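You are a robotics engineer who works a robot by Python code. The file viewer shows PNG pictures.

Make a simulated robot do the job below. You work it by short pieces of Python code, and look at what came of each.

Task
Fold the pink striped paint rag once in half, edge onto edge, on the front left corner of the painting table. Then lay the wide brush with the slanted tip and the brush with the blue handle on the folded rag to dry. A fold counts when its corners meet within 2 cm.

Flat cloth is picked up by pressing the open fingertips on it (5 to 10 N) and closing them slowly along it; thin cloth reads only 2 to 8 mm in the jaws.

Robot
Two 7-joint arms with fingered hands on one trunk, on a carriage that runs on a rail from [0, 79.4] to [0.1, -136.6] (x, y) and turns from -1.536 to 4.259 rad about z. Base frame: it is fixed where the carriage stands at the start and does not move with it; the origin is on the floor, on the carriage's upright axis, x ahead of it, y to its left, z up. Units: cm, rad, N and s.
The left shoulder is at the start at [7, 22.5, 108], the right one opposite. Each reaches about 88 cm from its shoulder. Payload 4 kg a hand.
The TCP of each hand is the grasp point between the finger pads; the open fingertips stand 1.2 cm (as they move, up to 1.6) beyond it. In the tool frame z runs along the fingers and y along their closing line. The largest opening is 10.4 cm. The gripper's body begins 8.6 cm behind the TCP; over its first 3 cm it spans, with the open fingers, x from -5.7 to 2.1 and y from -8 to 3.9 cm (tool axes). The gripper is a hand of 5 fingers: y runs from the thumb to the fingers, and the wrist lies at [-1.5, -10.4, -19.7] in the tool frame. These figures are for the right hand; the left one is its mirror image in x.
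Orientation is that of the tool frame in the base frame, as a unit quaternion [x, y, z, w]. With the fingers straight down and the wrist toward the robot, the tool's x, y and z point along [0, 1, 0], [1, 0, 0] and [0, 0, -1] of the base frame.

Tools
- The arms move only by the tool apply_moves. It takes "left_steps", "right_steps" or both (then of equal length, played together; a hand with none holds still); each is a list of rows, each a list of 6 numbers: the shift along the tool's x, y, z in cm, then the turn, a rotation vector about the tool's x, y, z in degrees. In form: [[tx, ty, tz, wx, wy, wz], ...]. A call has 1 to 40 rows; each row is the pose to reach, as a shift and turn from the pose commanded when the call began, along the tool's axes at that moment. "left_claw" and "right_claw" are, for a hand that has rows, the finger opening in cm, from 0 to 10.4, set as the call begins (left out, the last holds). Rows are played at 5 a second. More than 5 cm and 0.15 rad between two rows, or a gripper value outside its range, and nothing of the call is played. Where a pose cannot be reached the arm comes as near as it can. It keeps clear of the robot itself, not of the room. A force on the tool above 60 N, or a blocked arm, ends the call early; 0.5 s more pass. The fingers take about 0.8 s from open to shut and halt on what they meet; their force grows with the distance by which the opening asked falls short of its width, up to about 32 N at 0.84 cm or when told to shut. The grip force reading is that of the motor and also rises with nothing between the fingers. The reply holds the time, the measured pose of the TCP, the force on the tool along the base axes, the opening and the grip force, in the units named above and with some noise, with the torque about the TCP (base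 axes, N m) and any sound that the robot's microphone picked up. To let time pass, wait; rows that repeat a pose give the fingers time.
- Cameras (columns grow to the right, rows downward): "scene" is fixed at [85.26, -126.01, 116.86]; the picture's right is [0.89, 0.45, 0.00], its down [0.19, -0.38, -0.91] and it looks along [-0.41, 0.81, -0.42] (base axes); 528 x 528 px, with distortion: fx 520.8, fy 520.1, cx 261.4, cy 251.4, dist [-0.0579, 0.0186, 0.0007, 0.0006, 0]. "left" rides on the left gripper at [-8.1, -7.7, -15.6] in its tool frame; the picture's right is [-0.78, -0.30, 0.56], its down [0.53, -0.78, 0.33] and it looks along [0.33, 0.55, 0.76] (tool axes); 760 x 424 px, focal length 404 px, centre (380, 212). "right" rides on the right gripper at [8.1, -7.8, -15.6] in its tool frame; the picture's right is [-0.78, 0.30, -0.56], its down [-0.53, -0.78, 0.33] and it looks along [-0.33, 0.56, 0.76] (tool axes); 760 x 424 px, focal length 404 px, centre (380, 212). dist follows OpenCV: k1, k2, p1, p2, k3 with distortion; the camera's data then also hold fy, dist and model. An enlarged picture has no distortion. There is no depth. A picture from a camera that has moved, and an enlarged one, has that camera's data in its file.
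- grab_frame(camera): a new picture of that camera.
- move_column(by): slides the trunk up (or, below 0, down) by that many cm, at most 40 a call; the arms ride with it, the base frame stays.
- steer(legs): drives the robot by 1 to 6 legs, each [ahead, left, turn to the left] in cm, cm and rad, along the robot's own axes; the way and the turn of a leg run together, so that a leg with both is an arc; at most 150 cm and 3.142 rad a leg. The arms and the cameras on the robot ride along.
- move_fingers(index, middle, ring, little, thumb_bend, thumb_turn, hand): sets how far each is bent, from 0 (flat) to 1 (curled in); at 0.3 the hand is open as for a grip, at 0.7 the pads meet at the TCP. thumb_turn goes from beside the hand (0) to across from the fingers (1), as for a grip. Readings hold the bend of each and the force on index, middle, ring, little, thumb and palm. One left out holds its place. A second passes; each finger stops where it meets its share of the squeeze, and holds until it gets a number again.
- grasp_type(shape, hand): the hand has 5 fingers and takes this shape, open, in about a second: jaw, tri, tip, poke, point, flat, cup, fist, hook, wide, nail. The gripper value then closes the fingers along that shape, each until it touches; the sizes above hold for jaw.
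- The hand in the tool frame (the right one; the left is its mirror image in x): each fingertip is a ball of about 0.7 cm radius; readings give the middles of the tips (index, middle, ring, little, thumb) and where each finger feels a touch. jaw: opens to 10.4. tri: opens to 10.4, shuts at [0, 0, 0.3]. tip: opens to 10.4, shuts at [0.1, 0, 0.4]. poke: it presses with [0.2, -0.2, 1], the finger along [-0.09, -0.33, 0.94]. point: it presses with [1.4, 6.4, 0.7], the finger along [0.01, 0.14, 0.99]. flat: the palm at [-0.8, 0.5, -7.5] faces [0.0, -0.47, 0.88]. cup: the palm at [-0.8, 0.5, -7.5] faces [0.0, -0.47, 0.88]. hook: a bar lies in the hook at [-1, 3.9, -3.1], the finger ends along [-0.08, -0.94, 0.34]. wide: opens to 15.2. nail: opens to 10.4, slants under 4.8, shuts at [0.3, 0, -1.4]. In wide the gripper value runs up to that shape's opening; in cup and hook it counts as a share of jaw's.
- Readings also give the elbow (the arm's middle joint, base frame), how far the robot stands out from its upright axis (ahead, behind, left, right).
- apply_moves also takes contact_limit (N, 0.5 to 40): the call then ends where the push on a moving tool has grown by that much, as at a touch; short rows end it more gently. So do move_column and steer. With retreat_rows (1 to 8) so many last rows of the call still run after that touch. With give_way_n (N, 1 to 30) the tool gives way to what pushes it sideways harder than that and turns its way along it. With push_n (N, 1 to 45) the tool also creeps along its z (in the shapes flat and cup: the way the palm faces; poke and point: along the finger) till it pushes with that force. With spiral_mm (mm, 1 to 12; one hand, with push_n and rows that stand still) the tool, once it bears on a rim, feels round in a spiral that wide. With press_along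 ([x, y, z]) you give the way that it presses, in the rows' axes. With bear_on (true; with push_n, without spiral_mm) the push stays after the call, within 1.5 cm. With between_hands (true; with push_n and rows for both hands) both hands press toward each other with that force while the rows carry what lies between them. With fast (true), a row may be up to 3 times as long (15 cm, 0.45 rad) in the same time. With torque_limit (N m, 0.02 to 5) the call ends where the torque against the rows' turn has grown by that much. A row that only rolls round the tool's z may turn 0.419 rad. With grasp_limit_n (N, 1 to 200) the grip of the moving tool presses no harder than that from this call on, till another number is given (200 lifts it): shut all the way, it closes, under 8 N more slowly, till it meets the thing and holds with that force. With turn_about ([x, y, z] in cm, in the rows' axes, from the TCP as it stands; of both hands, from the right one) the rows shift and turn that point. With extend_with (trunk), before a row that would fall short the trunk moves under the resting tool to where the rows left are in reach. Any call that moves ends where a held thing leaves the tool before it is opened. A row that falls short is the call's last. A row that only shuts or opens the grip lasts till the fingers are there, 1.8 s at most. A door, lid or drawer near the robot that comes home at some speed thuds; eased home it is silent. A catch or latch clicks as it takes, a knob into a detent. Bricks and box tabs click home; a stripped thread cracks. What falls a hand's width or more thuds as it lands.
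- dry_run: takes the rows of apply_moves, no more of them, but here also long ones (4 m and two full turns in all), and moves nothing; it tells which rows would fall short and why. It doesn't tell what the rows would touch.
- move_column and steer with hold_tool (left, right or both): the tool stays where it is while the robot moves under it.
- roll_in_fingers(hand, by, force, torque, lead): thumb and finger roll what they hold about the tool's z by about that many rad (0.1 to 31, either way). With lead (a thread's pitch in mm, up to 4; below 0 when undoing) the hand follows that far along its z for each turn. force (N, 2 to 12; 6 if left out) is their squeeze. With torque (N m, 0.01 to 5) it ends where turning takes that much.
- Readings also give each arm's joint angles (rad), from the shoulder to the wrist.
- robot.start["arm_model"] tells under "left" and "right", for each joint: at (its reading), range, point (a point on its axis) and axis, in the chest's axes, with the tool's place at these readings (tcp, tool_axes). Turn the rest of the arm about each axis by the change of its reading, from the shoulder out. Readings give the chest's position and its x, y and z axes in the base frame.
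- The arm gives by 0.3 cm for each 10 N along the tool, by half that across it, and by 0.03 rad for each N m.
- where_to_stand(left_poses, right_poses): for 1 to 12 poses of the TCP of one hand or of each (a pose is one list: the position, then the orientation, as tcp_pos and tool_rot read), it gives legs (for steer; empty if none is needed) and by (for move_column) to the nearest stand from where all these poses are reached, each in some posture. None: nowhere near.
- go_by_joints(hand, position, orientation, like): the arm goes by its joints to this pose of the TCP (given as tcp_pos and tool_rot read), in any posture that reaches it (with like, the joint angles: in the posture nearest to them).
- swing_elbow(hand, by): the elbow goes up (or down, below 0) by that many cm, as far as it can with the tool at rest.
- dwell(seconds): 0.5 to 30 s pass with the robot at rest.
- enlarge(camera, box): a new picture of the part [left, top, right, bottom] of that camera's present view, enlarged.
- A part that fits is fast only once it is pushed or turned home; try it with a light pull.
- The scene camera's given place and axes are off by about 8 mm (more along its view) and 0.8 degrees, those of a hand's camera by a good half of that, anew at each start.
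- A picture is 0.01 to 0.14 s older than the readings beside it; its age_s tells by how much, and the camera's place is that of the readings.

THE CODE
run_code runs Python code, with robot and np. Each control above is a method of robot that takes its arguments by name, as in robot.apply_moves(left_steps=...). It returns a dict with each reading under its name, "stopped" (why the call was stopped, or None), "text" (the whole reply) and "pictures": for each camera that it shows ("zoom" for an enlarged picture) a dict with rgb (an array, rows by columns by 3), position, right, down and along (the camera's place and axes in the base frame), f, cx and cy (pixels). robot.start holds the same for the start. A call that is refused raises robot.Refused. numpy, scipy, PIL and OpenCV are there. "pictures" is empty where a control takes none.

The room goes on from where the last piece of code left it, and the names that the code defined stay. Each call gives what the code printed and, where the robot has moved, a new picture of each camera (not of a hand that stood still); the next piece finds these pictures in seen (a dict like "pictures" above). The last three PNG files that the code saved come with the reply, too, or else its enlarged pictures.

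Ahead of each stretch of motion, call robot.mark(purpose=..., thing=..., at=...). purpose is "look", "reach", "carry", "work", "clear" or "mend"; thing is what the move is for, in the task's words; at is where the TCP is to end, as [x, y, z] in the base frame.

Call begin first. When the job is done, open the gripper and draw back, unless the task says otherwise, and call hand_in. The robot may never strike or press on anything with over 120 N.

Request:
begin()

```text
The code runs in /workdir/runs/start0.
t: 0.0
left_tcp_pos: [62.48, -2.75, 99.82]
left_tool_rot: [0.707, 0.707, -0.001, 0.0]
left_ft_force: [0.0, -0.1, 0.3]
left_moment: [-0.01, -0.01, -0.01]
left_gripper_width: 10.35
left_grasp_force: 0.0
left_shape: jaw
left_bend: [0.3, 0.3, 0.3, 0.3, 0.3, 0.97]
left_finger forces: [0.0, 0.0, 0.0, 0.1, 0.0, 0.0]
left_fingertips: [[-0.6, 5.79, 0.28], [1.13, 5.95, 0.4], [2.77, 6.02, -0.01], [4.27, 5.68, -1.9], [0.01, -5.94, 0.22]]
left_joint angles: [1.292, 0.0, -0.789, 1.443, 0.468, -1.897, 0.838]
left_elbow: [40.04, 21.0, 100.04]
right_tcp_pos: [40.4, -39.12, 93.09]
right_tool_rot: [0.707, 0.707, 0.0, 0.0]
right_ft_force: [-0.3, -0.3, 0.3]
right_moment: [0.0, -0.01, -0.01]
right_gripper_width: 10.37
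right_grasp_force: 0.0
right_shape: jaw
right_bend: [0.3, 0.3, 0.3, 0.3, 0.3, 0.97]
right_finger forces: [0.0, 0.0, 0.0, 0.1, 0.0, 0.0]
right_fingertips: [[0.69, 5.78, 0.32], [-1.06, 5.88, 0.39], [-2.81, 5.96, -0.04], [-4.27, 5.64, -1.95], [-0.02, -5.86, 0.09]]
right_joint angles: [0.059, 2.522, -0.499, 2.34, 1.485, -0.161, 0.897]
right_elbow: [6.97, -42.99, 135.37]
trunk travel left (down, up): [-57.5, 36.5]
robot x, y, heading: [-0.27, -0.19, -0.002]
stands out: [70.0, 22.8, 101.4, 158.6]
chest position: [0.07, -0.0, 108.04]
chest axes: [[1.0, 0.0, 0.0], [0.0, 1.0, 0.0], [0.0, 0.0, 1.0]]
at 0 s; pictures: scene, right, left
```

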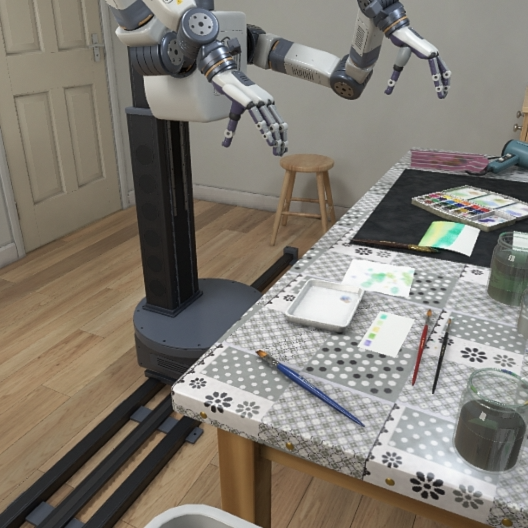

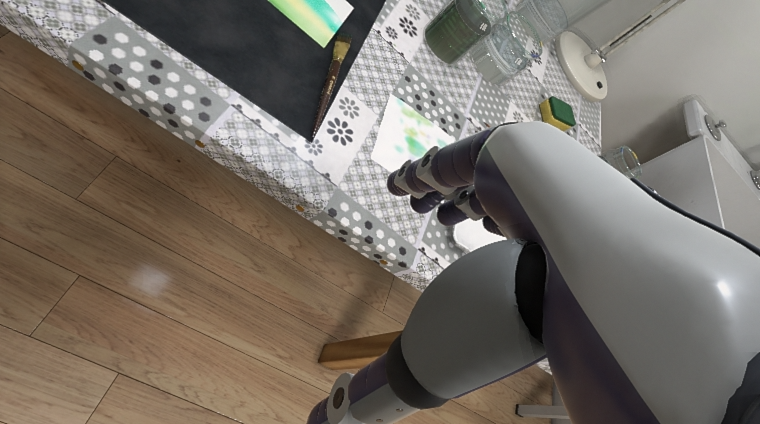

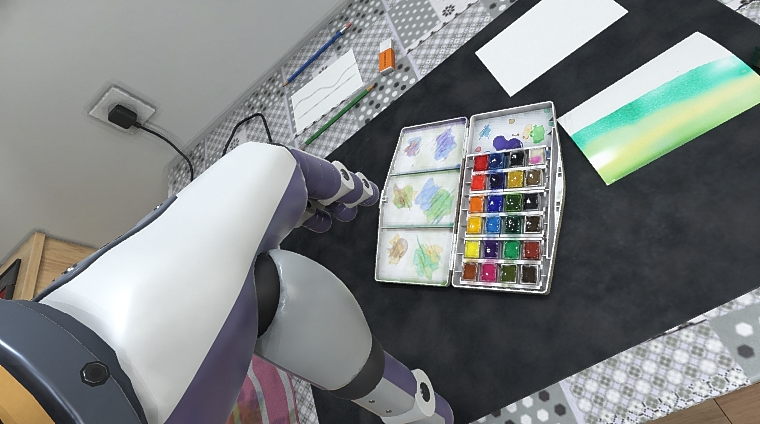

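```python
import numpy as np, cv2
from PIL import Image
print(robot.start.keys())
for k,v in robot.start['pictures'].items():
    print(k,{a:(b if a!='rgb' else b.shape) for a,b in v.items()})
print(robot.start['arm_model'])
z1=robot.enlarge(camera='scene',box=[390,120,528,220])
z2=robot.enlarge(camera='scene',box=[330,190,500,290])
z3=robot.enlarge(camera='scene',box=[230,290,470,450])
print({a:(b if a!='rgb' else b.shape) for a,b in z1['pictures']['zoom'].items()})
```

```text
dict_keys(['stopped', 'text', 't', 'left_tcp_pos', 'left_tool_rot', 'left_ft_force', 'left_moment', 'left_gripper_width', 'left_grasp_force', 'left_shape', 'left_bend', 'left_finger forces', 'left_fingertips', 'left_joint angles', 'left_elbow', 'right_tcp_pos', 'right_tool_rot', 'right_ft_force', 'right_moment', 'right_gripper_width', 'right_grasp_force', 'right_shape', 'right_bend', 'right_finger forces', 'right_fingertips', 'right_joint angles', 'right_elbow', 'trunk travel left (down, up)', 'robot x, y, heading', 'stands out', 'chest position', 'chest axes', 'pictures', 'arm_model'])
scene {'position': array([  85.26, -126.01,  116.86]), 'right': array([0.8936, 0.4488, 0.    ]), 'down': array([ 0.1883, -0.375 , -0.9077]), 'along': array([-0.4074,  0.8111, -0.4196]), 'f': 520.8, 'cx': 261.4, 'cy': 251.4, 'fy': 520.1, 'dist': array([-0.0579,  0.0186,  0.0007,  0.0006,  0.    ]), 'model': 'radial', 'age_s': 0.104, 'rgb': (528, 528, 3)}
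right {'position': array([ 32.66, -30.7 , 108.57]), 'right': array([ 0.295 , -0.7758,  0.5578]), 'down': array([-0.7765, -0.5348, -0.3331]), 'along': array([ 0.5567, -0.3349, -0.7602]), 'f': 403.8, 'cx': 380.0, 'cy': 212.0, 'age_s': 0.027, 'rgb': (424, 760, 3)}
left {'position': array([ 54.54, -10.99, 115.54]), 'right': array([-0.2958, -0.7761, -0.557 ]), 'down': array([-0.7772,  0.5346, -0.332 ]), 'along': array([ 0.5554,  0.3347, -0.7613]), 'f': 403.8, 'cx': 380.0, 'cy': 212.0, 'age_s': 0.044, 'rgb': (424, 760, 3)}
{'left': {'at': [1.29189, 0.00035, -0.78906, 1.44391, 0.46845, -1.89682, 0.83776], 'range': [[-1.15192, 2.96706], [-0.40143, 2.56563], [-2.56563, 2.56563], [0.03491, 2.51327], [-2.86234, 2.86234], [-2.00713, 2.00713], [-3.00197, 3.00197]], 'point': [[7.0, 15.5, 0.0], [7.0, 22.5, 0.0], [16.8, 22.5, -2.81], [40.07, 21.09, -8.01], [45.15, 14.07, -2.2], [51.99, -1.25, 11.66], [55.3, -1.25, 7.26]], 'axis': [[0.0, -1.0, 0.0], [0.2753, 0.0, 0.9614], [-0.9614, -0.0004, 0.2753], [-0.1951, -0.7045, -0.6823], [-0.3144, 0.7039, -0.6369], [-0.5935, -0.6694, -0.4468], [-0.6011, -0.0004, 0.7991]], 'slides': [False, False, False, False, False, False, False], 'tcp': [62.42, -2.74, -8.08], 'tool_axes': [[-0.0006, 1.0, 0.0001], [1.0, 0.0006, -0.0008], [-0.0008, 0.0001, -1.0]]}, 'right': {'at': [0.05899, 2.52183, -0.49934, 2.34118, 1.48475, -0.1604, 0.89658], 'range': [[-1.15192, 2.96706], [-0.40143, 2.56563], [-2.56563, 2.56563], [0.03491, 2.51327], [-2.86234, 2.86234], [-2.00713, 2.00713], [-3.00197, 3.00197]], 'point': [[7.0, -15.5, 0.0], [7.0, -22.5, 0.0], [6.51, -28.43, 8.29], [7.15, -43.03, 27.18], [15.23, -43.13, 20.58], [29.9, -40.41, 4.73], [33.21, -40.41, 0.34]], 'axis': [[0.0, -1.0, 0.0], [-0.9983, 0.0, -0.059], [-0.048, -0.5808, 0.8126], [0.4479, 0.7147, 0.5372], [0.6742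, 0.1247, -0.728], [0.6236, -0.6243, 0.4705], [0.6023, -0.0001, -0.7983]], 'slides': [False, False, False, False, False, False, False], 'tcp': [40.36, -38.92, -14.98], 'tool_axes': [[0.0, 1.0, -0.0001], [1.0, 0.0, 0.0006], [0.0006, -0.0001, -1.0]]}}
{'position': array([  85.26, -126.01,  116.86]), 'right': array([0.8936, 0.4488, 0.    ]), 'down': array([ 0.1883, -0.375 , -0.9077]), 'along': array([-0.4074,  0.8111, -0.4196]), 'f': 1934.8, 'cx': -479.5, 'cy': 571.5, 'age_s': 0.104, 'rgb': (528, 528, 3)}
at 0 s; pictures: 002_zoom.png, 003_zoom.png, 004_zoom.png
```

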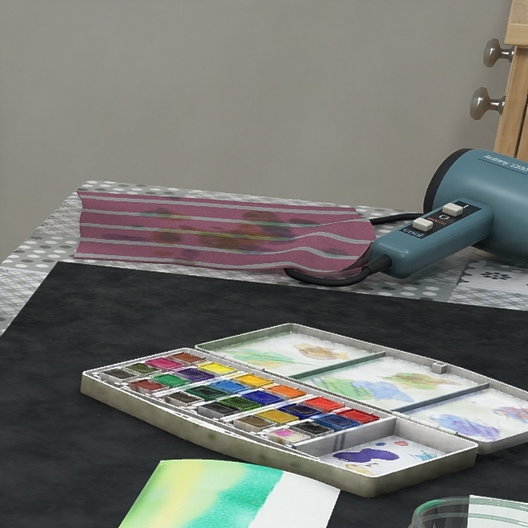

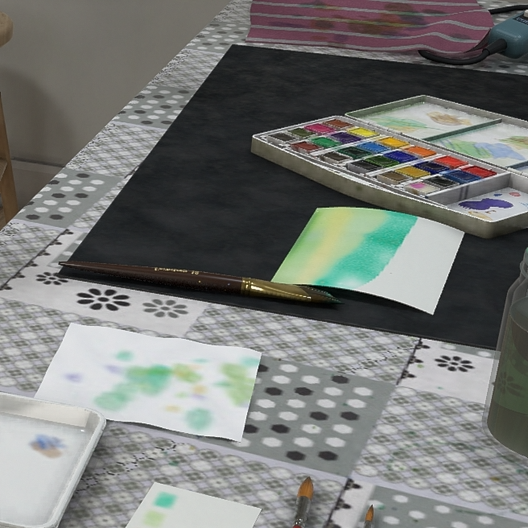

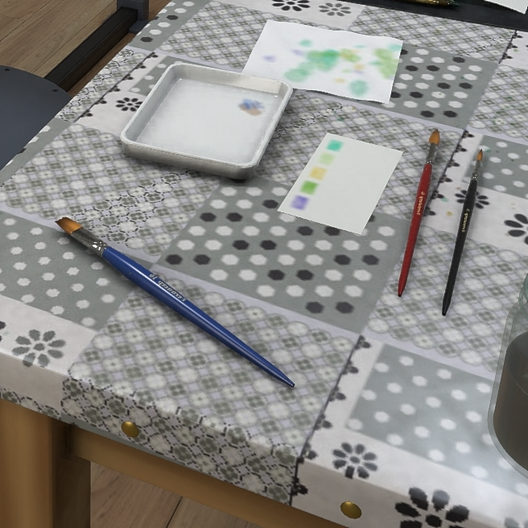

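```python
z1=robot.enlarge(camera='scene',box=[400,220,460,280])
z2=robot.enlarge(camera='right',box=[280,20,400,150])
z3=robot.enlarge(camera='scene',box=[245,335,305,395])
```

```text
at 0 s; pictures: 005_zoom.png, 006_zoom.png, 007_zoom.png
```

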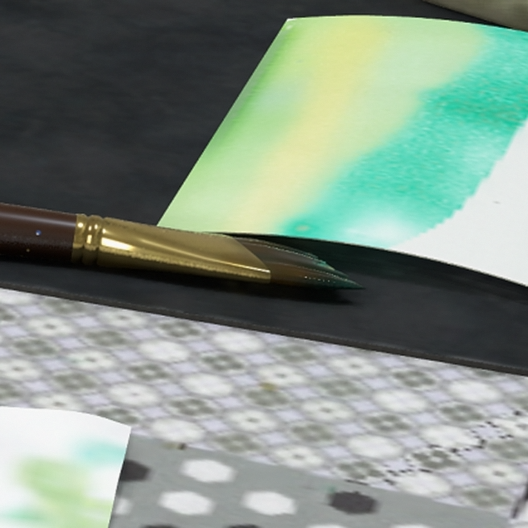

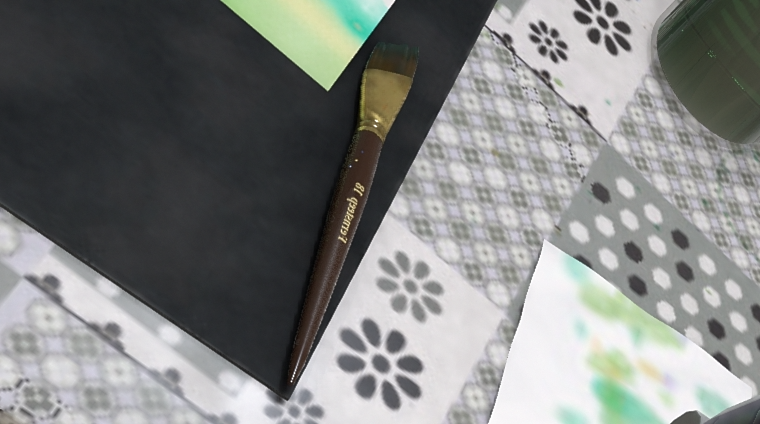

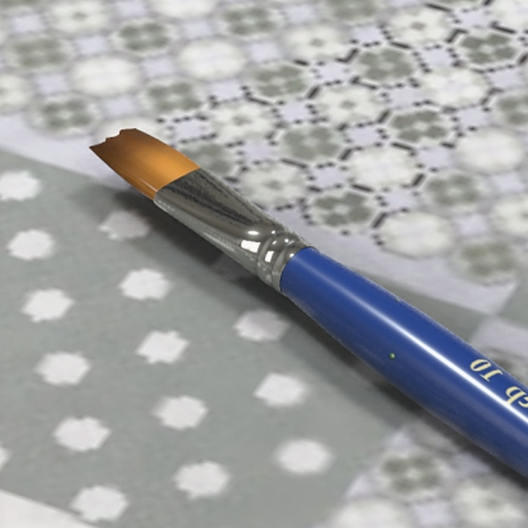

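```python
z4=robot.enlarge(camera='scene',box=[440,125,528,213])
z5=robot.enlarge(camera='left',box=[200,324,340,424])
z6=robot.enlarge(camera='right',box=[400,0,680,200])
```

```text
at 0 s; pictures: 008_zoom.png, 009_zoom.png, 010_zoom.png
```

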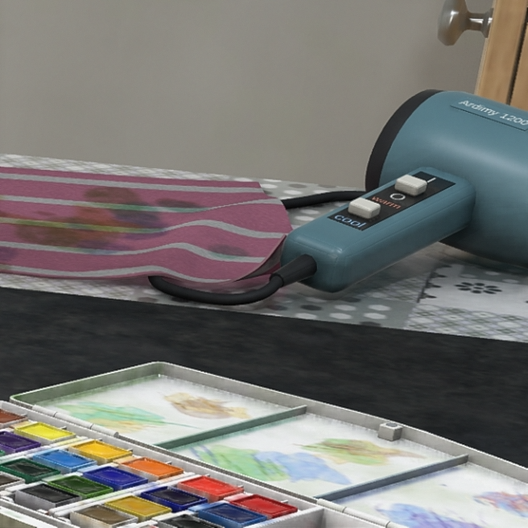

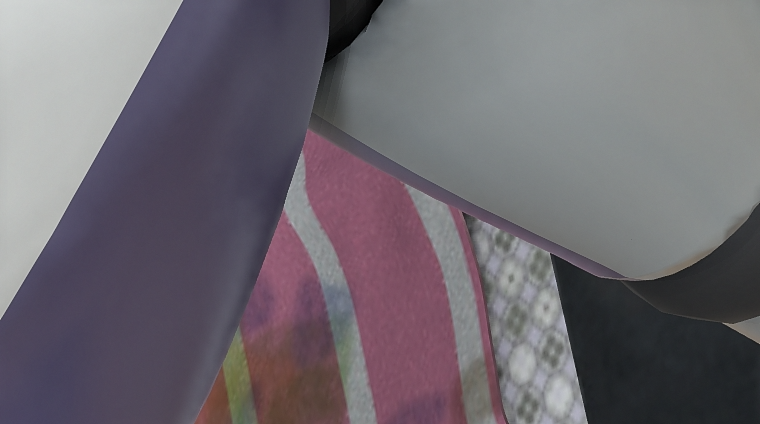

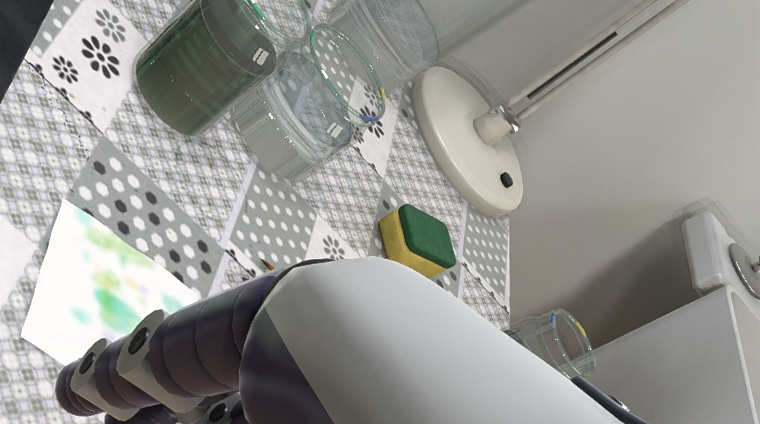

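```python
def ray(p,u,v):
    f=p['f']; fy=p.get('fy',f)
    if 'dist' in p:
        K=np.array([[f,0,p['cx']],[0,fy,p['cy']],[0,0,1]])
        x,y=cv2.undistortPoints(np.array([[[u,v]]],float),K,np.array(p['dist']))[0,0]
    else:
        x,y=(u-p['cx'])/f,(v-p['cy'])/fy
    d=np.array(p['right'])*x+np.array(p['down'])*y+np.array(p['along'])
    return np.array(p['position'],float),d/np.linalg.norm(d)
def onz(p,u,v,z):
    o,d=ray(p,u,v); return o+d*(z-o[2])/d[2]
def tri(*obs):
    A=np.zeros((3,3));b=np.zeros(3);R=[]
    for p,u,v in obs:
        o,d=ray(p,u,v);M=np.eye(3)-np.outer(d,d);A+=M;b+=M@o;R.append((o,M))
    X=np.linalg.solve(A,b)
    return X,[round(float(np.linalg.norm(M@(X-o))),2) for o,M in R]
def proj(p,X):
    X=np.array(X,float)-p['position']
    x,y,z=X@p['right'],X@p['down'],X@p['along']
    x/=z;y/=z
    if 'dist' in p:
        k1,k2,p1,p2,k3=p['dist'];r2=x*x+y*y
        g=1+k1*r2+k2*r2*r2+k3*r2**3
        x,y=x*g+2*p1*x*y+p2*(r2+2*x*x),y*g+p1*(r2+2*y*y)+2*p2*x*y
    return np.array([p['cx']+p['f']*x,p['cy']+p.get('fy',p['f'])*y])
np.set_printoptions(precision=2,suppress=True)
S=robot.start['pictures']['scene'];R0=robot.start['pictures']['right'];L0=robot.start['pictures']['left']
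zs_mat=robot.enlarge(camera='scene',box=[330,190,500,290])['pictures']['zoom']
zr=z2['pictures']['zoom']
print('mat corner',tri((zs_mat,57,270),(zr,288,400)))
print('paper corner',tri((zs_mat,272,281),(zr,330,91)))
print('paper2 corner',tri((zs_mat,262,351),(zr,545,239)))
print('paper2 corner b',tri((zs_mat,71,323),(R0,372,160)))
print('paper corner L',tri((zs_mat,317,208),(L0,607,185)))
print('paper corner L2',tri((zs_mat,464,233),(L0,558,120)))
print('brush end',tri((zs_mat,60,263),(zr,291,386)))
```

```text
mat corner (array([ 58.78, -35.29,  75.99]), [0.04, 0.04])
paper corner (array([ 71.35, -31.2 ,  76.04]), [0.07, 0.07])
paper2 corner (array([ 72.78, -40.72,  75.79]), [0.0, 0.0])
paper2 corner b (array([ 61.87, -42.  ,  75.8 ]), [0.07, 0.07])
paper corner L (array([ 71.41, -16.16,  75.67]), [0.15, 0.15])
paper corner L2 (array([ 80.92, -16.48,  75.5 ]), [0.42, 0.42])
brush end (array([ 58.9 , -35.11,  76.44]), [0.06, 0.06])
at 0 s; pictures: 011_zoom.png
```

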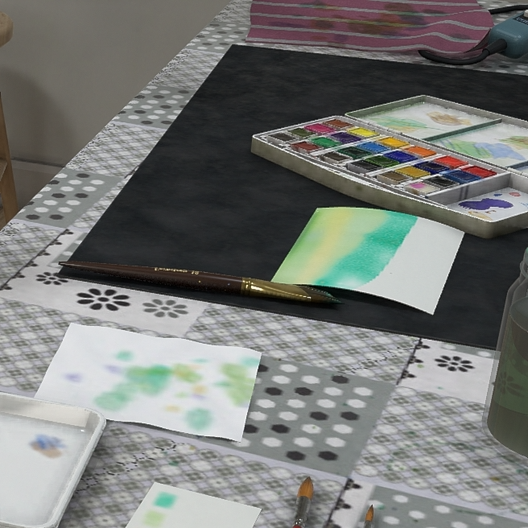

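```python
def topview(p,x0,x1,y0,y1,z,s=10,grid=5):
    # image: up = +x, left = +y
    xs=np.arange(x1,x0,-1/s); ys=np.arange(y1,y0,-1/s)
    X,Y=np.meshgrid(xs,ys,indexing='ij')
    P=np.stack([X,Y,np.full_like(X,z)],-1)-p['position']
    zz=P@p['along'];x=P@p['right']/zz;y=P@p['down']/zz
    if 'dist' in p:
        k1,k2,p1,p2,k3=p['dist'];r2=x*x+y*y
        g=1+k1*r2+k2*r2*r2+k3*r2**3
        x,y=x*g+2*p1*x*y+p2*(r2+2*x*x),y*g+p1*(r2+2*y*y)+2*p2*x*y
    u=p['cx']+p['f']*x;v=p['cy']+p.get('fy',p['f'])*y
    u[zz<0]=-10
    im=cv2.remap(np.ascontiguousarray(p['rgb']),u.astype(np.float32),v.astype(np.float32),cv2.INTER_CUBIC)
    if grid:
        ov=im.copy()
        for gx in np.arange(np.ceil(x0/grid)*grid,x1,grid):
            r=int(round((x1-gx)*s));cv2.line(ov,(0,r),(im.shape[1],r),(0,255,255),1)
        for gy in np.arange(np.ceil(y0/grid)*grid,y1,grid):
            c=int(round((y1-gy)*s));cv2.line(ov,(c,0),(c,im.shape[0]),(0,255,255),1)
        im=cv2.addWeighted(im,0.7,ov,0.3,0)
        for gx in np.arange(np.ceil(x0/grid)*grid,x1,grid):
            r=int(round((x1-gx)*s));cv2.putText(im,'%g'%gx,(2,r-2),0,0.4,(255,255,0),1)
        for gy in np.arange(np.ceil(y0/grid)*grid,y1,grid):
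            c=int(round((y1-gy)*s));cv2.putText(im,'%g'%gy,(c+2,12),0,0.4,(255,255,0),1)
    return im
def save(im,n): Image.fromarray(im).save(n)
zrag=robot.enlarge(camera='scene',box=[400,110,510,220])['pictures']['zoom']
save(topview(S,45,120,-100,65,75.7,s=7,grid=10),'top.png')
save(topview(zrag,45,100,5,65,75.9,s=14),'toprag.png')
save(cv2.resize(zrag['rgb'],None,fx=2,fy=2,interpolation=cv2.INTER_CUBIC),'zrag.png')
```

```text
at 0 s; pictures: top.png, toprag.png, zrag.png
```

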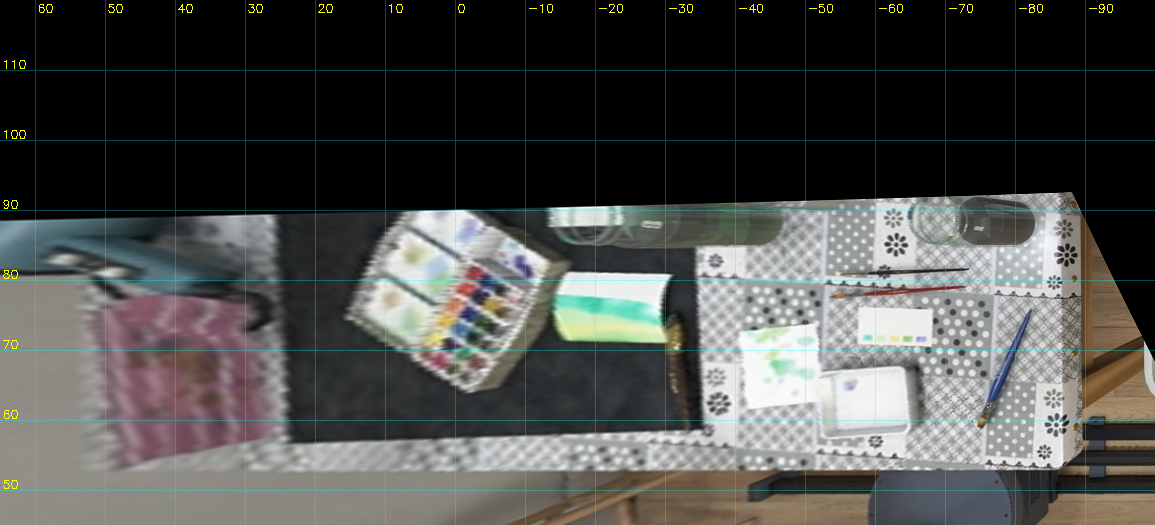

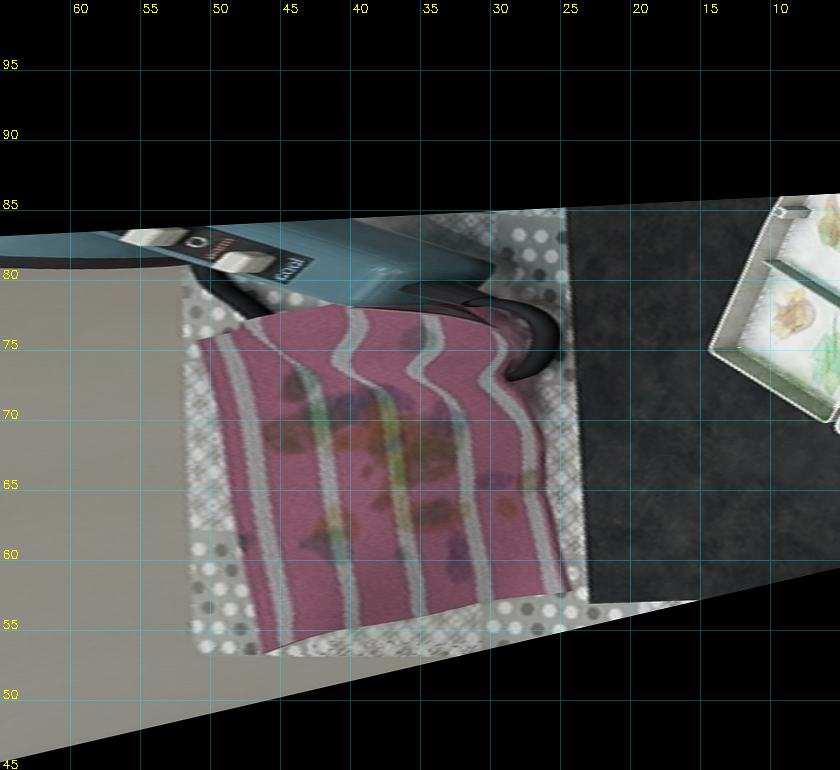

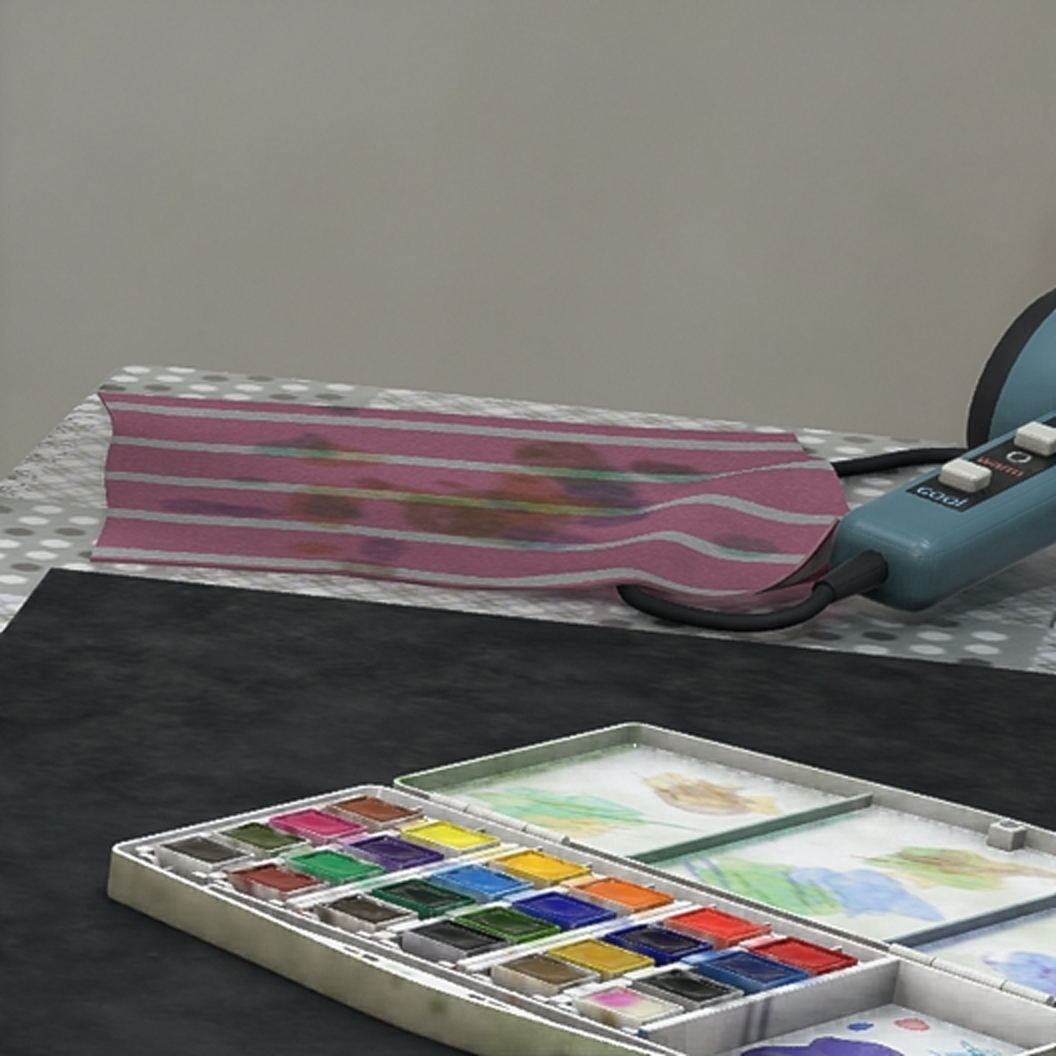

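```python
from scipy.spatial.transform import Rotation as Rot, Slerp
from scipy.optimize import least_squares
AM=robot.start['arm_model']
def fk(hand,q,full=False):
    m=AM[hand];Rm=np.eye(3);t=np.zeros(3);pts=[]
    for i in range(7):
        p=np.array(m['point'][i]);a=np.array(m['axis'][i]);a=a/np.linalg.norm(a)
        pts.append(Rm@p+t)
        Ri=Rot.from_rotvec(a*(q[i]-m['at'][i])).as_matrix()
        t=t+Rm@(p-Ri@p);Rm=Rm@Ri
    P=Rm@np.array(m['tcp'])+t;O=Rm@np.array(m['tool_axes']).T
    return (P,O,np.array(pts)) if full else (P,O)
def ik(hand,P,O,chest,q0,w=0.02):
    rg=np.array(AM[hand]['range']);q0=np.clip(q0,rg[:,0]+.02,rg[:,1]-.02)
    def res(q):
        p,o=fk(hand,q)
        return np.r_[p-(np.array(P)-chest),30*Rot.from_matrix(o@O.as_matrix().T).as_rotvec(),w*(q-q0)]
    s=least_squares(res,q0,bounds=(rg[:,0]+.01,rg[:,1]-.01))
    return s.x,np.linalg.norm(s.fun[:6]),fk(hand,s.x,True)[2][3]+chest
D0=Rot.from_matrix(np.array([[0,1,0],[1,0,0],[0,0,-1]]).T)
def ori(yaw=0,pitch=0,roll=0):
    # yaw about base z; pitch>0: fingers point ahead; roll about the hand's heading
    return Rot.from_euler('z',yaw,degrees=True)*Rot.from_euler('x',roll,degrees=True)*Rot.from_euler('y',-pitch,degrees=True)*D0
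for hand,sg,y in (('left',-1,45),('right',1,27)):
    for yaw in (15,30,45):
        for P in ([56,y,77],[47,y,79],[57,y,88],[69,y,78]):
            q,e,el=ik(hand,P,ori(sg*yaw),np.array([0,36,108]),np.array([0.9,0.6,-0.8,1.4,0.5,-1.2,0.8]))
            print(hand,yaw,P,q,round(e,2),el)
```

```text
left 15 [56, 45, 77] [ 0.82  0.56 -0.97  1.89  0.55 -1.39  0.76] 0.0 [29.42 75.13 88.49]
left 15 [47, 45, 79] [ 0.75  0.64 -0.98  2.22  0.51 -1.57  0.91] 0.0 [26.95 77.54 88.02]
left 15 [57, 45, 88] [ 1.02  0.53 -0.89  1.91  0.73 -1.6   0.74] 0.0 [33.42 74.21 93.34]
left 15 [69, 45, 78] [ 1.    0.36 -0.93  1.35  0.65 -1.23  0.49] 0.0 [34.89 68.99 91.52]
left 30 [56, 45, 77] [ 0.84  0.61 -0.97  1.86  0.74 -1.25  0.48] 0.0 [29.16 76.7  89.63]
left 30 [47, 45, 79] [ 0.77  0.72 -0.98  2.19  0.69 -1.38  0.67] 0.0 [26.39 79.73 89.74]
left 30 [57, 45, 88] [ 1.02  0.57 -0.87  1.88  0.9  -1.47  0.47] 0.0 [32.79 75.64 93.84]
left 30 [69, 45, 78] [ 1.01  0.38 -0.9   1.29  0.84 -1.15  0.15] 0.0 [34.85 69.54 91.81]
left 45 [56, 45, 77] [ 0.85  0.63 -0.95  1.79  0.95 -1.17  0.13] 0.0 [29.15 77.16 90.08]
left 45 [47, 45, 79] [ 0.8   0.77 -0.98  2.14  0.89 -1.24  0.36] 0.0 [26.12 80.93 90.93]
left 45 [57, 45, 88] [ 1.02  0.58 -0.83  1.81  1.07 -1.41  0.15] 0.0 [32.57 75.94 93.8 ]
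left 45 [69, 45, 78] [ 1.01  0.35 -0.82  1.19  1.02 -1.17 -0.24] 0.0 [35.14 68.76 91.78]
right 15 [56, 27, 77] [ 0.82  0.56 -0.97  1.89  0.55 -1.39  0.76] 0.0 [29.42 -3.14 88.49]
right 15 [47, 27, 79] [ 0.74  0.64 -0.98  2.22  0.51 -1.57  0.91] 0.0 [26.95 -5.55 88.01]
right 15 [57, 27, 88] [ 1.02  0.53 -0.89  1.91  0.73 -1.6   0.74] 0.0 [33.42 -2.23 93.33]
right 15 [69, 27, 78] [ 1.    0.36 -0.93  1.35  0.65 -1.23  0.49] 0.0 [34.89  2.99 91.51]
right 30 [56, 27, 77] [ 0.84  0.61 -0.97  1.86  0.74 -1.25  0.48] 0.0 [29.16 -4.71 89.63]
right 30 [47, 27, 79] [ 0.77  0.72 -0.98  2.19  0.69 -1.38  0.67] 0.0 [26.39 -7.74 89.74]
right 30 [57, 27, 88] [ 1.02  0.57 -0.87  1.88  0.9  -1.47  0.47] 0.0 [32.79 -3.66 93.83]
right 30 [69, 27, 78] [ 1.01  0.38 -0.9   1.29  0.84 -1.15  0.15] 0.0 [34.85  2.44 91.8 ]
right 45 [56, 27, 77] [ 0.85  0.63 -0.95  1.79  0.95 -1.17  0.13] 0.0 [29.14 -5.18 90.08]
right 45 [47, 27, 79] [ 0.8   0.77 -0.98  2.14  0.89 -1.24  0.36] 0.0 [26.12 -8.94 90.94]
right 45 [57, 27, 88] [ 1.02  0.58 -0.83  1.81  1.07 -1.41  0.16] 0.0 [32.57 -3.96 93.79]
right 45 [69, 27, 78] [ 1.01  0.35 -0.82  1.19  1.02 -1.17 -0.24] 0.0 [35.13  3.23 91.78]
at 0 s; pictures: none, as the robot has not moved
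```

```python
robot.mark(purpose='reach',thing='pink striped paint rag',at=[62.5,33.3,99.8])
r=robot.steer(legs=[[0,36,0]])
print(r['text'])
```

```text
t: 2.5
left_tcp_pos: [62.27, 33.26, 99.94]
left_tool_rot: [0.707, 0.707, 0.0, -0.001]
left_ft_force: [0.9, -0.3, 0.4]
left_moment: [0.01, 0.03, 0.01]
left_gripper_width: 10.35
left_grasp_force: 0.0
left_shape: jaw
left_bend: [0.3, 0.3, 0.3, 0.3, 0.3, 0.97]
left_finger forces: [0.0, 0.0, 0.0, 0.0, 0.0, 0.0]
left_fingertips: [[-0.6, 5.79, 0.28], [1.13, 5.95, 0.4], [2.77, 6.02, -0.01], [4.27, 5.68, -1.9], [0.01, -5.94, 0.22]]
left_joint angles: [1.292, 0.0, -0.789, 1.443, 0.468, -1.897, 0.838]
left_elbow: [39.9, 57.22, 100.07]
right_tcp_pos: [40.43, -2.86, 93.09]
right_tool_rot: [0.706, 0.708, 0.0, -0.001]
right_ft_force: [0.8, -0.8, -0.7]
right_moment: [-0.01, -0.03, 0.0]
right_gripper_width: 10.37
right_grasp_force: 0.2
right_shape: jaw
right_bend: [0.3, 0.3, 0.3, 0.3, 0.3, 0.97]
right_finger forces: [0.1, 0.1, 0.1, 0.0, 0.0, 0.0]
right_fingertips: [[0.69, 5.78, 0.32], [-1.06, 5.88, 0.39], [-2.81, 5.96, -0.04], [-4.27, 5.64, -1.95], [-0.02, -5.86, 0.09]]
right_joint angles: [0.059, 2.522, -0.499, 2.34, 1.485, -0.161, 0.897]
right_elbow: [7.22, -7.01, 135.25]
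trunk travel left (down, up): [-57.5, 36.5]
robot x, y, heading: [0.11, 36.02, 0.002]
stands out: [70.0, 22.8, 65.4, 194.6]
chest position: [-0.09, 35.97, 107.95]
chest axes: [[1.0, 0.0014, 0.0], [-0.0014, 1.0, 0.0012], [0.0, -0.0012, 1.0]]
at 2 s; pictures: scene, right, left
```

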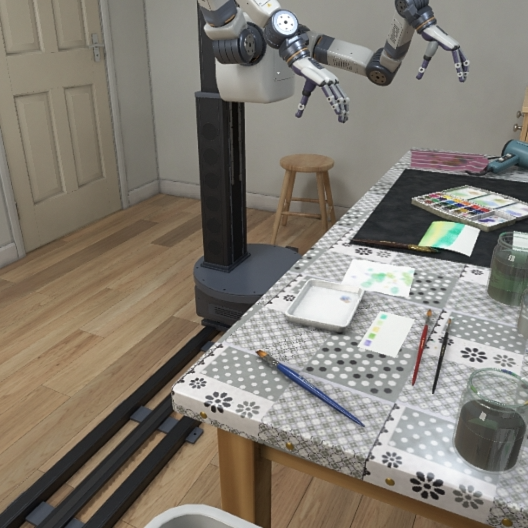

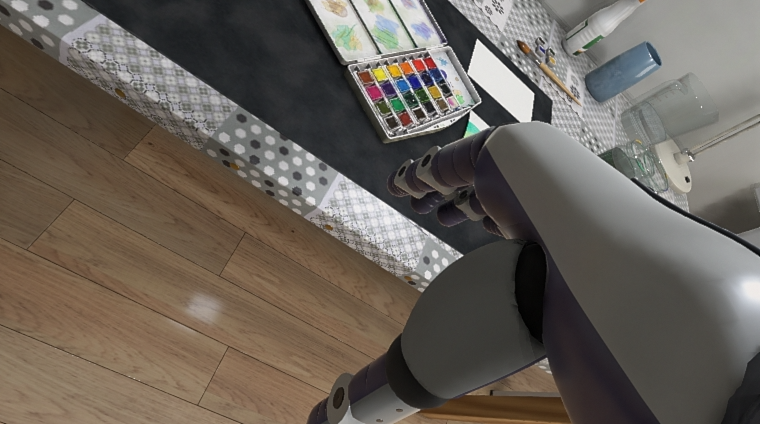

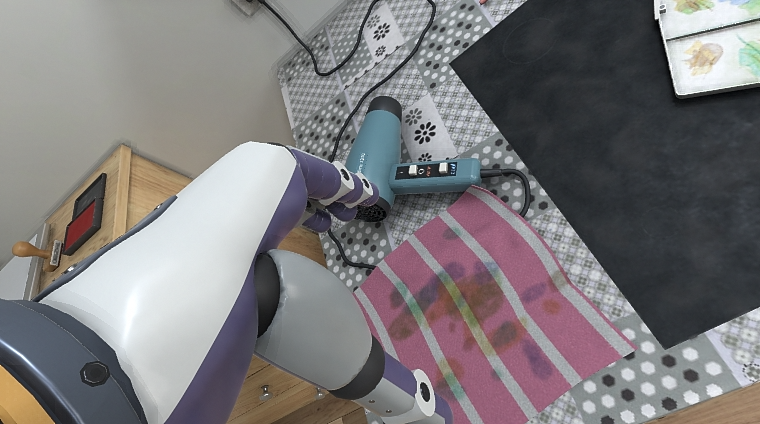

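```python
L1=seen['left'];R1=seen['right'];S1=seen['scene']
za=robot.enlarge(camera='right',box=[490,20,610,120])['pictures']['zoom']
zb=robot.enlarge(camera='left',box=[330,150,680,424])['pictures']['zoom']
save(za['rgb'],'a.png');save(zb['rgb'],'b.png')
save(topview(L1,45,100,10,60,75.8,s=16),'c.png')
```

```text
at 2 s; pictures: a.png, b.png, c.png
```

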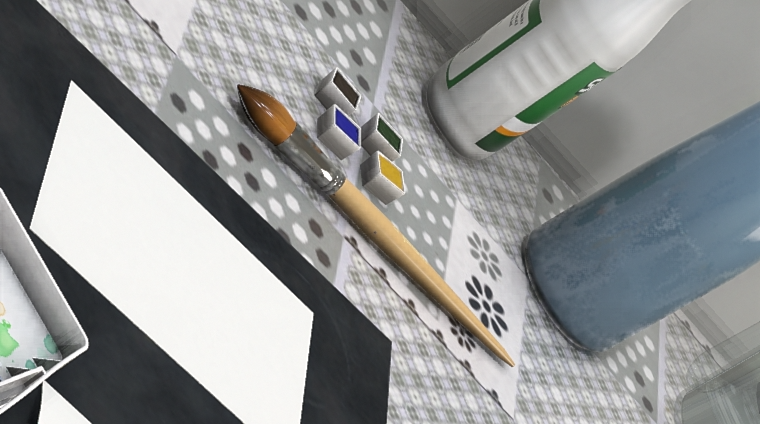

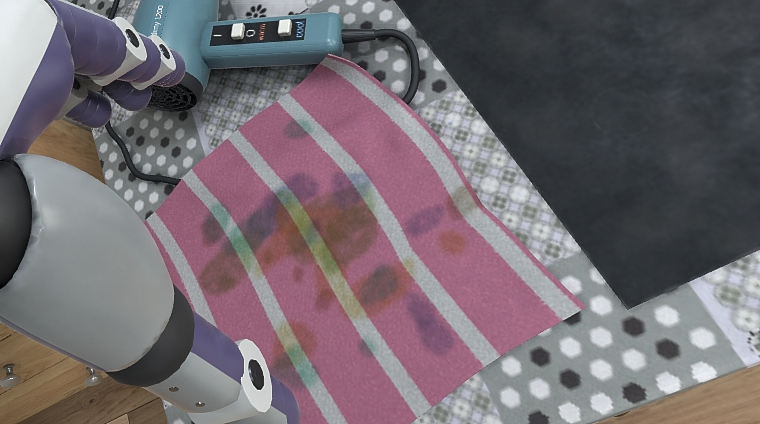

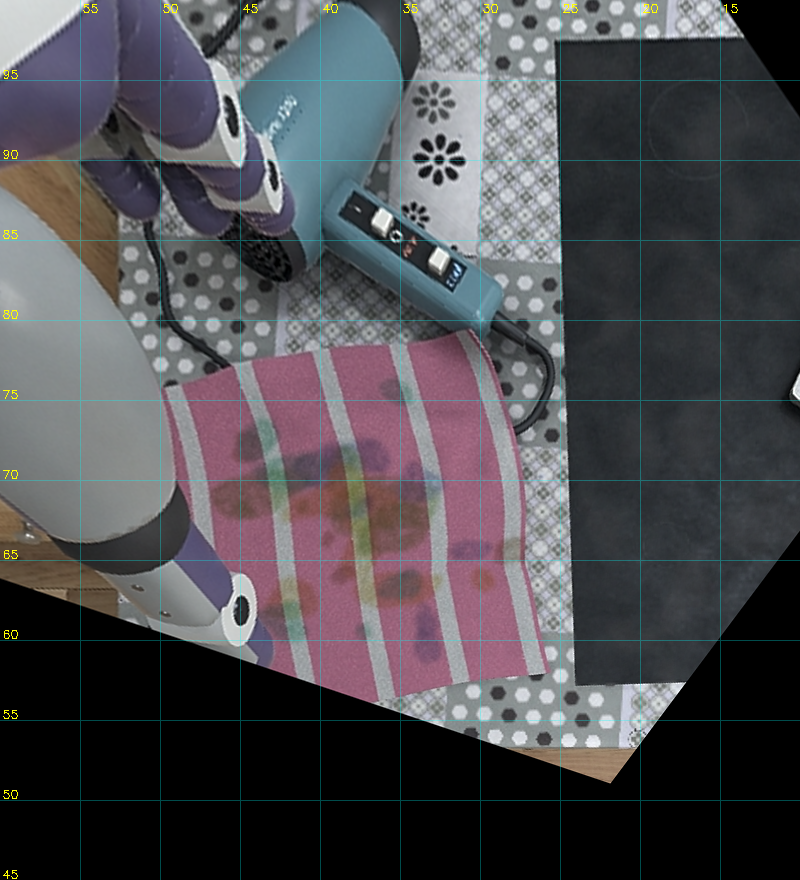

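```python
za=robot.enlarge(camera='scene',box=[240,0,370,130])['pictures']['zoom']
zb=robot.enlarge(camera='scene',box=[370,0,480,110])['pictures']['zoom']
print(proj(za,R1['position']),proj(zb,L1['position']))
for p,hand in ((za,'right'),(zb,'left')):
    P=np.array(r[hand+'_tcp_pos']);O=Rot.from_quat(r[hand+'_tool_rot'])
    print([proj(p,P+O.apply(t)) for t in r[hand+'_fingertips']])
```

```text
[275.05 202.77] [212.75 102.1 ]
[array([425.53, 490.69]), array([418.01, 496.95]), array([410.55, 494.9 ]), array([399.63, 466.01]), array([246.05, 473.1 ])]
[array([434.84, 394.32]), array([441.1 , 393.42]), array([446.95, 383.48]), array([449.41, 348.1 ]), array([236.71, 381.71])]
at 2 s; pictures: 017_zoom.png, 018_zoom.png
```

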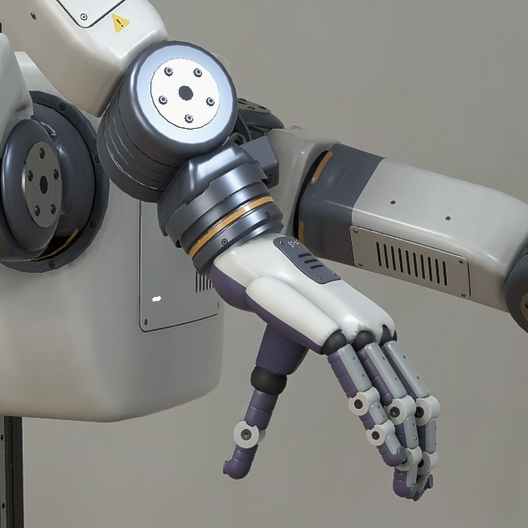

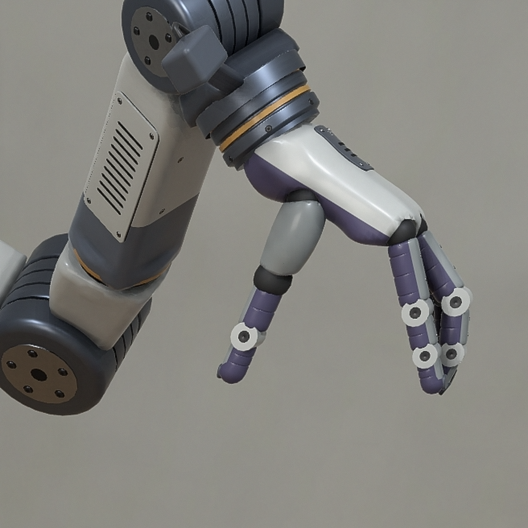

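```python
last=r
def cur(hand): return np.array(last[hand+'_tcp_pos'],float),Rot.from_quat(last[hand+'_tool_rot'])
def rows_for(poses,base):
    P0,O0=base
    return [list(map(float,np.r_[O0.inv().apply(np.array(P)-P0),np.degrees((O0.inv()*O).as_rotvec())])) for P,O in poses]
def path(way,n,ease=True):
    # way: list of (P,O); smooth curve through them, n rows
    from scipy.interpolate import PchipInterpolator
    Ps=np.array([w[0] for w in way],float);Os=Rot.concatenate([w[1] for w in way])
    d=[0]
    for i in range(1,len(way)):
        d.append(d[-1]+max(np.linalg.norm(Ps[i]-Ps[i-1]),25*(Os[i]*Os[i-1].inv()).magnitude(),1e-3))
    d=np.array(d)/d[-1]
    t=np.arange(1,n+1)/n
    if ease: t=0.5*t+0.5*(3*t*t-2*t**3)
    t=np.clip(t,0,1)
    f=PchipInterpolator(d,Ps);sl=Slerp(d,Os)
    return [(f(x),sl(x)) for x in t]
def show(r,keys=('tcp_pos','ft_force','gripper_width','grasp_force','finger forces')):
    print('t',r['t'],'stopped',r['stopped'])
    for h in ('left','right'):
        if h+'_tcp_pos' in r: print(h,{k:r.get(h+'_'+k) for k in keys})
chest=np.array(r['chest position'])
PR=np.array([57.5,26.5,84.5]);OR=ori(33);PL=np.array([54.5,45.5,84.5]);OL=ori(-11)
qR,e,el=ik('right',PR,OR,chest,np.array([0.9,0.6,-0.8,1.4,0.5,-1.2,0.8]));print(qR,e,el)
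q0=np.array(r['right_joint angles'])
for t in np.linspace(0,1,11):
    P,O,pts=fk('right',q0+(qR-q0)*t,True);print(round(t,1),P+chest,O[:,2],pts[3]+chest)
wl=path([cur('left'),(PL,OL)],8)
print(robot.dry_run(left_steps=rows_for(wl,cur('left')))['text'])
wr=path([cur('right'),(PR,OR)],12)
print(robot.dry_run(left_steps=rows_for(path([cur('left'),(PL,OL)],12),cur('left')),right_steps=rows_for(wr,cur('right')))['text'])
```

```text
[ 0.97  0.59 -0.89  1.84  0.9  -1.37  0.38] 1.1255652143236114e-05 [31.56 -4.28 92.53]
0.0 [40.31 -2.99 93.  ] [ 0. -0. -1.] [  7.06  -7.05 135.13]
0.1 [41.28 -4.82 91.85] [ 0.03  0.03 -1.  ] [  5.22 -11.92 130.6 ]
0.2 [42.48 -5.73 90.03] [ 0.05  0.06 -1.  ] [  4.41 -15.82 125.15]
0.3 [44.02 -5.52 87.78] [ 0.05  0.08 -1.  ] [  4.77 -18.62 119.17]
0.4 [45.97 -4.08 85.43] [ 0.05  0.11 -0.99] [  6.35 -20.2  113.06]
0.5 [48.25 -1.37 83.32] [ 0.03  0.13 -0.99] [  9.09 -20.51 107.21]
0.6 [50.72  2.55 81.76] [ 0.01  0.14 -0.99] [ 12.82 -19.55 102.01]
0.7 [53.15  7.53 81.  ] [-0.01  0.13 -0.99] [ 17.29 -17.33  97.76]
0.8 [55.27 13.36 81.19] [-0.02  0.11 -0.99] [ 22.15 -13.96  94.69]
0.9 [56.8  19.78 82.38] [-0.02  0.06 -1.  ] [27.04 -9.55 92.94]
1.0 [57.5 26.5 84.5] [ 0. -0. -1.] [31.56 -4.28 92.53]
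every row is in reach
left fingertips at the last pose, as now bent (base frame): [[60.2, 43.9, 84.2], [60.6, 45.6, 84.1], [61.0, 47.2, 84.5], [61.0, 48.7, 86.4], [48.8, 46.7, 84.2]]
every row is in reach
left fingertips at the last pose, as now bent (base frame): [[60.2, 43.9, 84.2], [60.6, 45.6, 84.1], [61.0, 47.2, 84.5], [61.0, 48.7, 86.4], [48.8, 46.7, 84.2]]
right fingertips at the last pose, as now bent (base frame): [[62.1, 30.2, 84.1], [63.1, 28.8, 84.0], [64.0, 27.4, 84.4], [64.7, 26.0, 86.3], [52.6, 23.3, 84.2]]
at 2 s; pictures: scene
```

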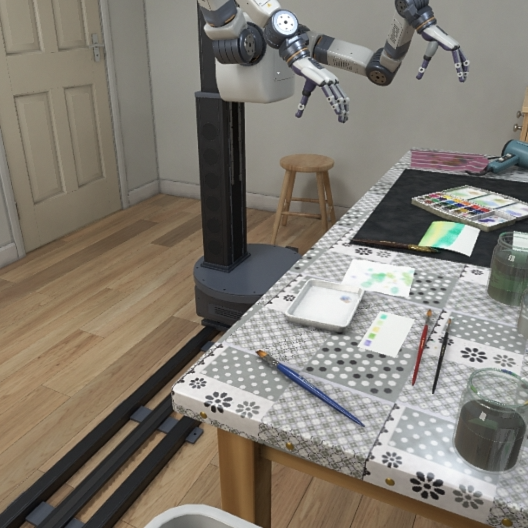

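```python
CMD={}
def base(hand): return CMD.get(hand) or cur(hand)
def move(left=None,right=None,**kw):
    global last
    a={}
    if left is not None: a['left_steps']=rows_for(left,base('left'))
    if right is not None: a['right_steps']=rows_for(right,base('right'))
    r=robot.apply_moves(**a,**kw)
    last={**last,**r}
    for h,w in (('left',left),('right',right)):
        if w is not None:
            if r['stopped'] or 'push_n' in kw or 'give_way_n' in kw: CMD.pop(h,None)
            else: CMD[h]=(np.array(w[-1][0],float),w[-1][1])
    return r
robot.mark(purpose='reach',thing='pink striped paint rag',at=[57.5,26.5,84.5])
r=move(path([cur('left'),(PL,OL)],12),path([cur('right'),(PR,OR)],12),left_claw=4.0,right_claw=4.0)
print(r['text'])
```

```text
t: 5.9
left_tcp_pos: [54.73, 45.46, 84.62]
left_tool_rot: [0.77, 0.638, -0.001, 0.0]
left_ft_force: [0.1, -1.0, 0.1]
left_moment: [0.0, 0.0, 0.02]
left_gripper_width: 4.02
left_grasp_force: 0.0
left_shape: jaw
left_bend: [0.55, 0.55, 0.54, 0.54, 0.54, 1.0]
left_finger forces: [0.0, 0.0, 0.0, 0.0, 0.1, 0.0]
left_fingertips: [[-0.58, 2.69, 0.37], [1.02, 2.74, 0.46], [2.67, 2.81, -0.03], [4.17, 2.97, -1.2], [-0.03, -2.74, 0.22]]
left_joint angles: [0.946, 0.56, -0.93, 1.998, 0.644, -1.606, 0.864]
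left_elbow: [31.53, 75.24, 91.61]
right_tcp_pos: [57.5, 26.42, 84.34]
right_tool_rot: [0.478, 0.878, -0.001, 0.002]
right_ft_force: [0.2, 0.0, 0.5]
right_moment: [0.02, 0.0, 0.01]
right_gripper_width: 3.98
right_grasp_force: 0.1
right_shape: jaw
right_bend: [0.55, 0.55, 0.54, 0.54, 0.54, 1.0]
right_finger forces: [0.0, 0.0, 0.0, 0.0, 0.1, 0.0]
right_fingertips: [[0.62, 2.68, 0.43], [-1.09, 2.73, 0.36], [-2.72, 2.81, 0.09], [-4.26, 3.03, -1.19], [0.01, -2.82, 0.28]]
right_joint angles: [-1.114, 2.566, 0.84, 1.841, 1.278, -0.531, 0.901]
right_elbow: [33.96, -3.45, 119.78]
left joints allow a turn about the tool's z of: [3.665, -2.094]
right joints allow a turn about the tool's z of: [0.175, 0.0]
trunk travel left (down, up): [-57.5, 36.5]
robot x, y, heading: [-0.1, 35.87, 0.001]
stands out: [64.4, 22.8, 65.3, 194.7]
chest position: [-0.05, 36.1, 107.95]
chest axes: [[1.0, 0.0015, 0.0001], [-0.0015, 1.0, 0.0], [-0.0001, 0.0, 1.0]]
at 6 s; pictures: scene, right, left
```

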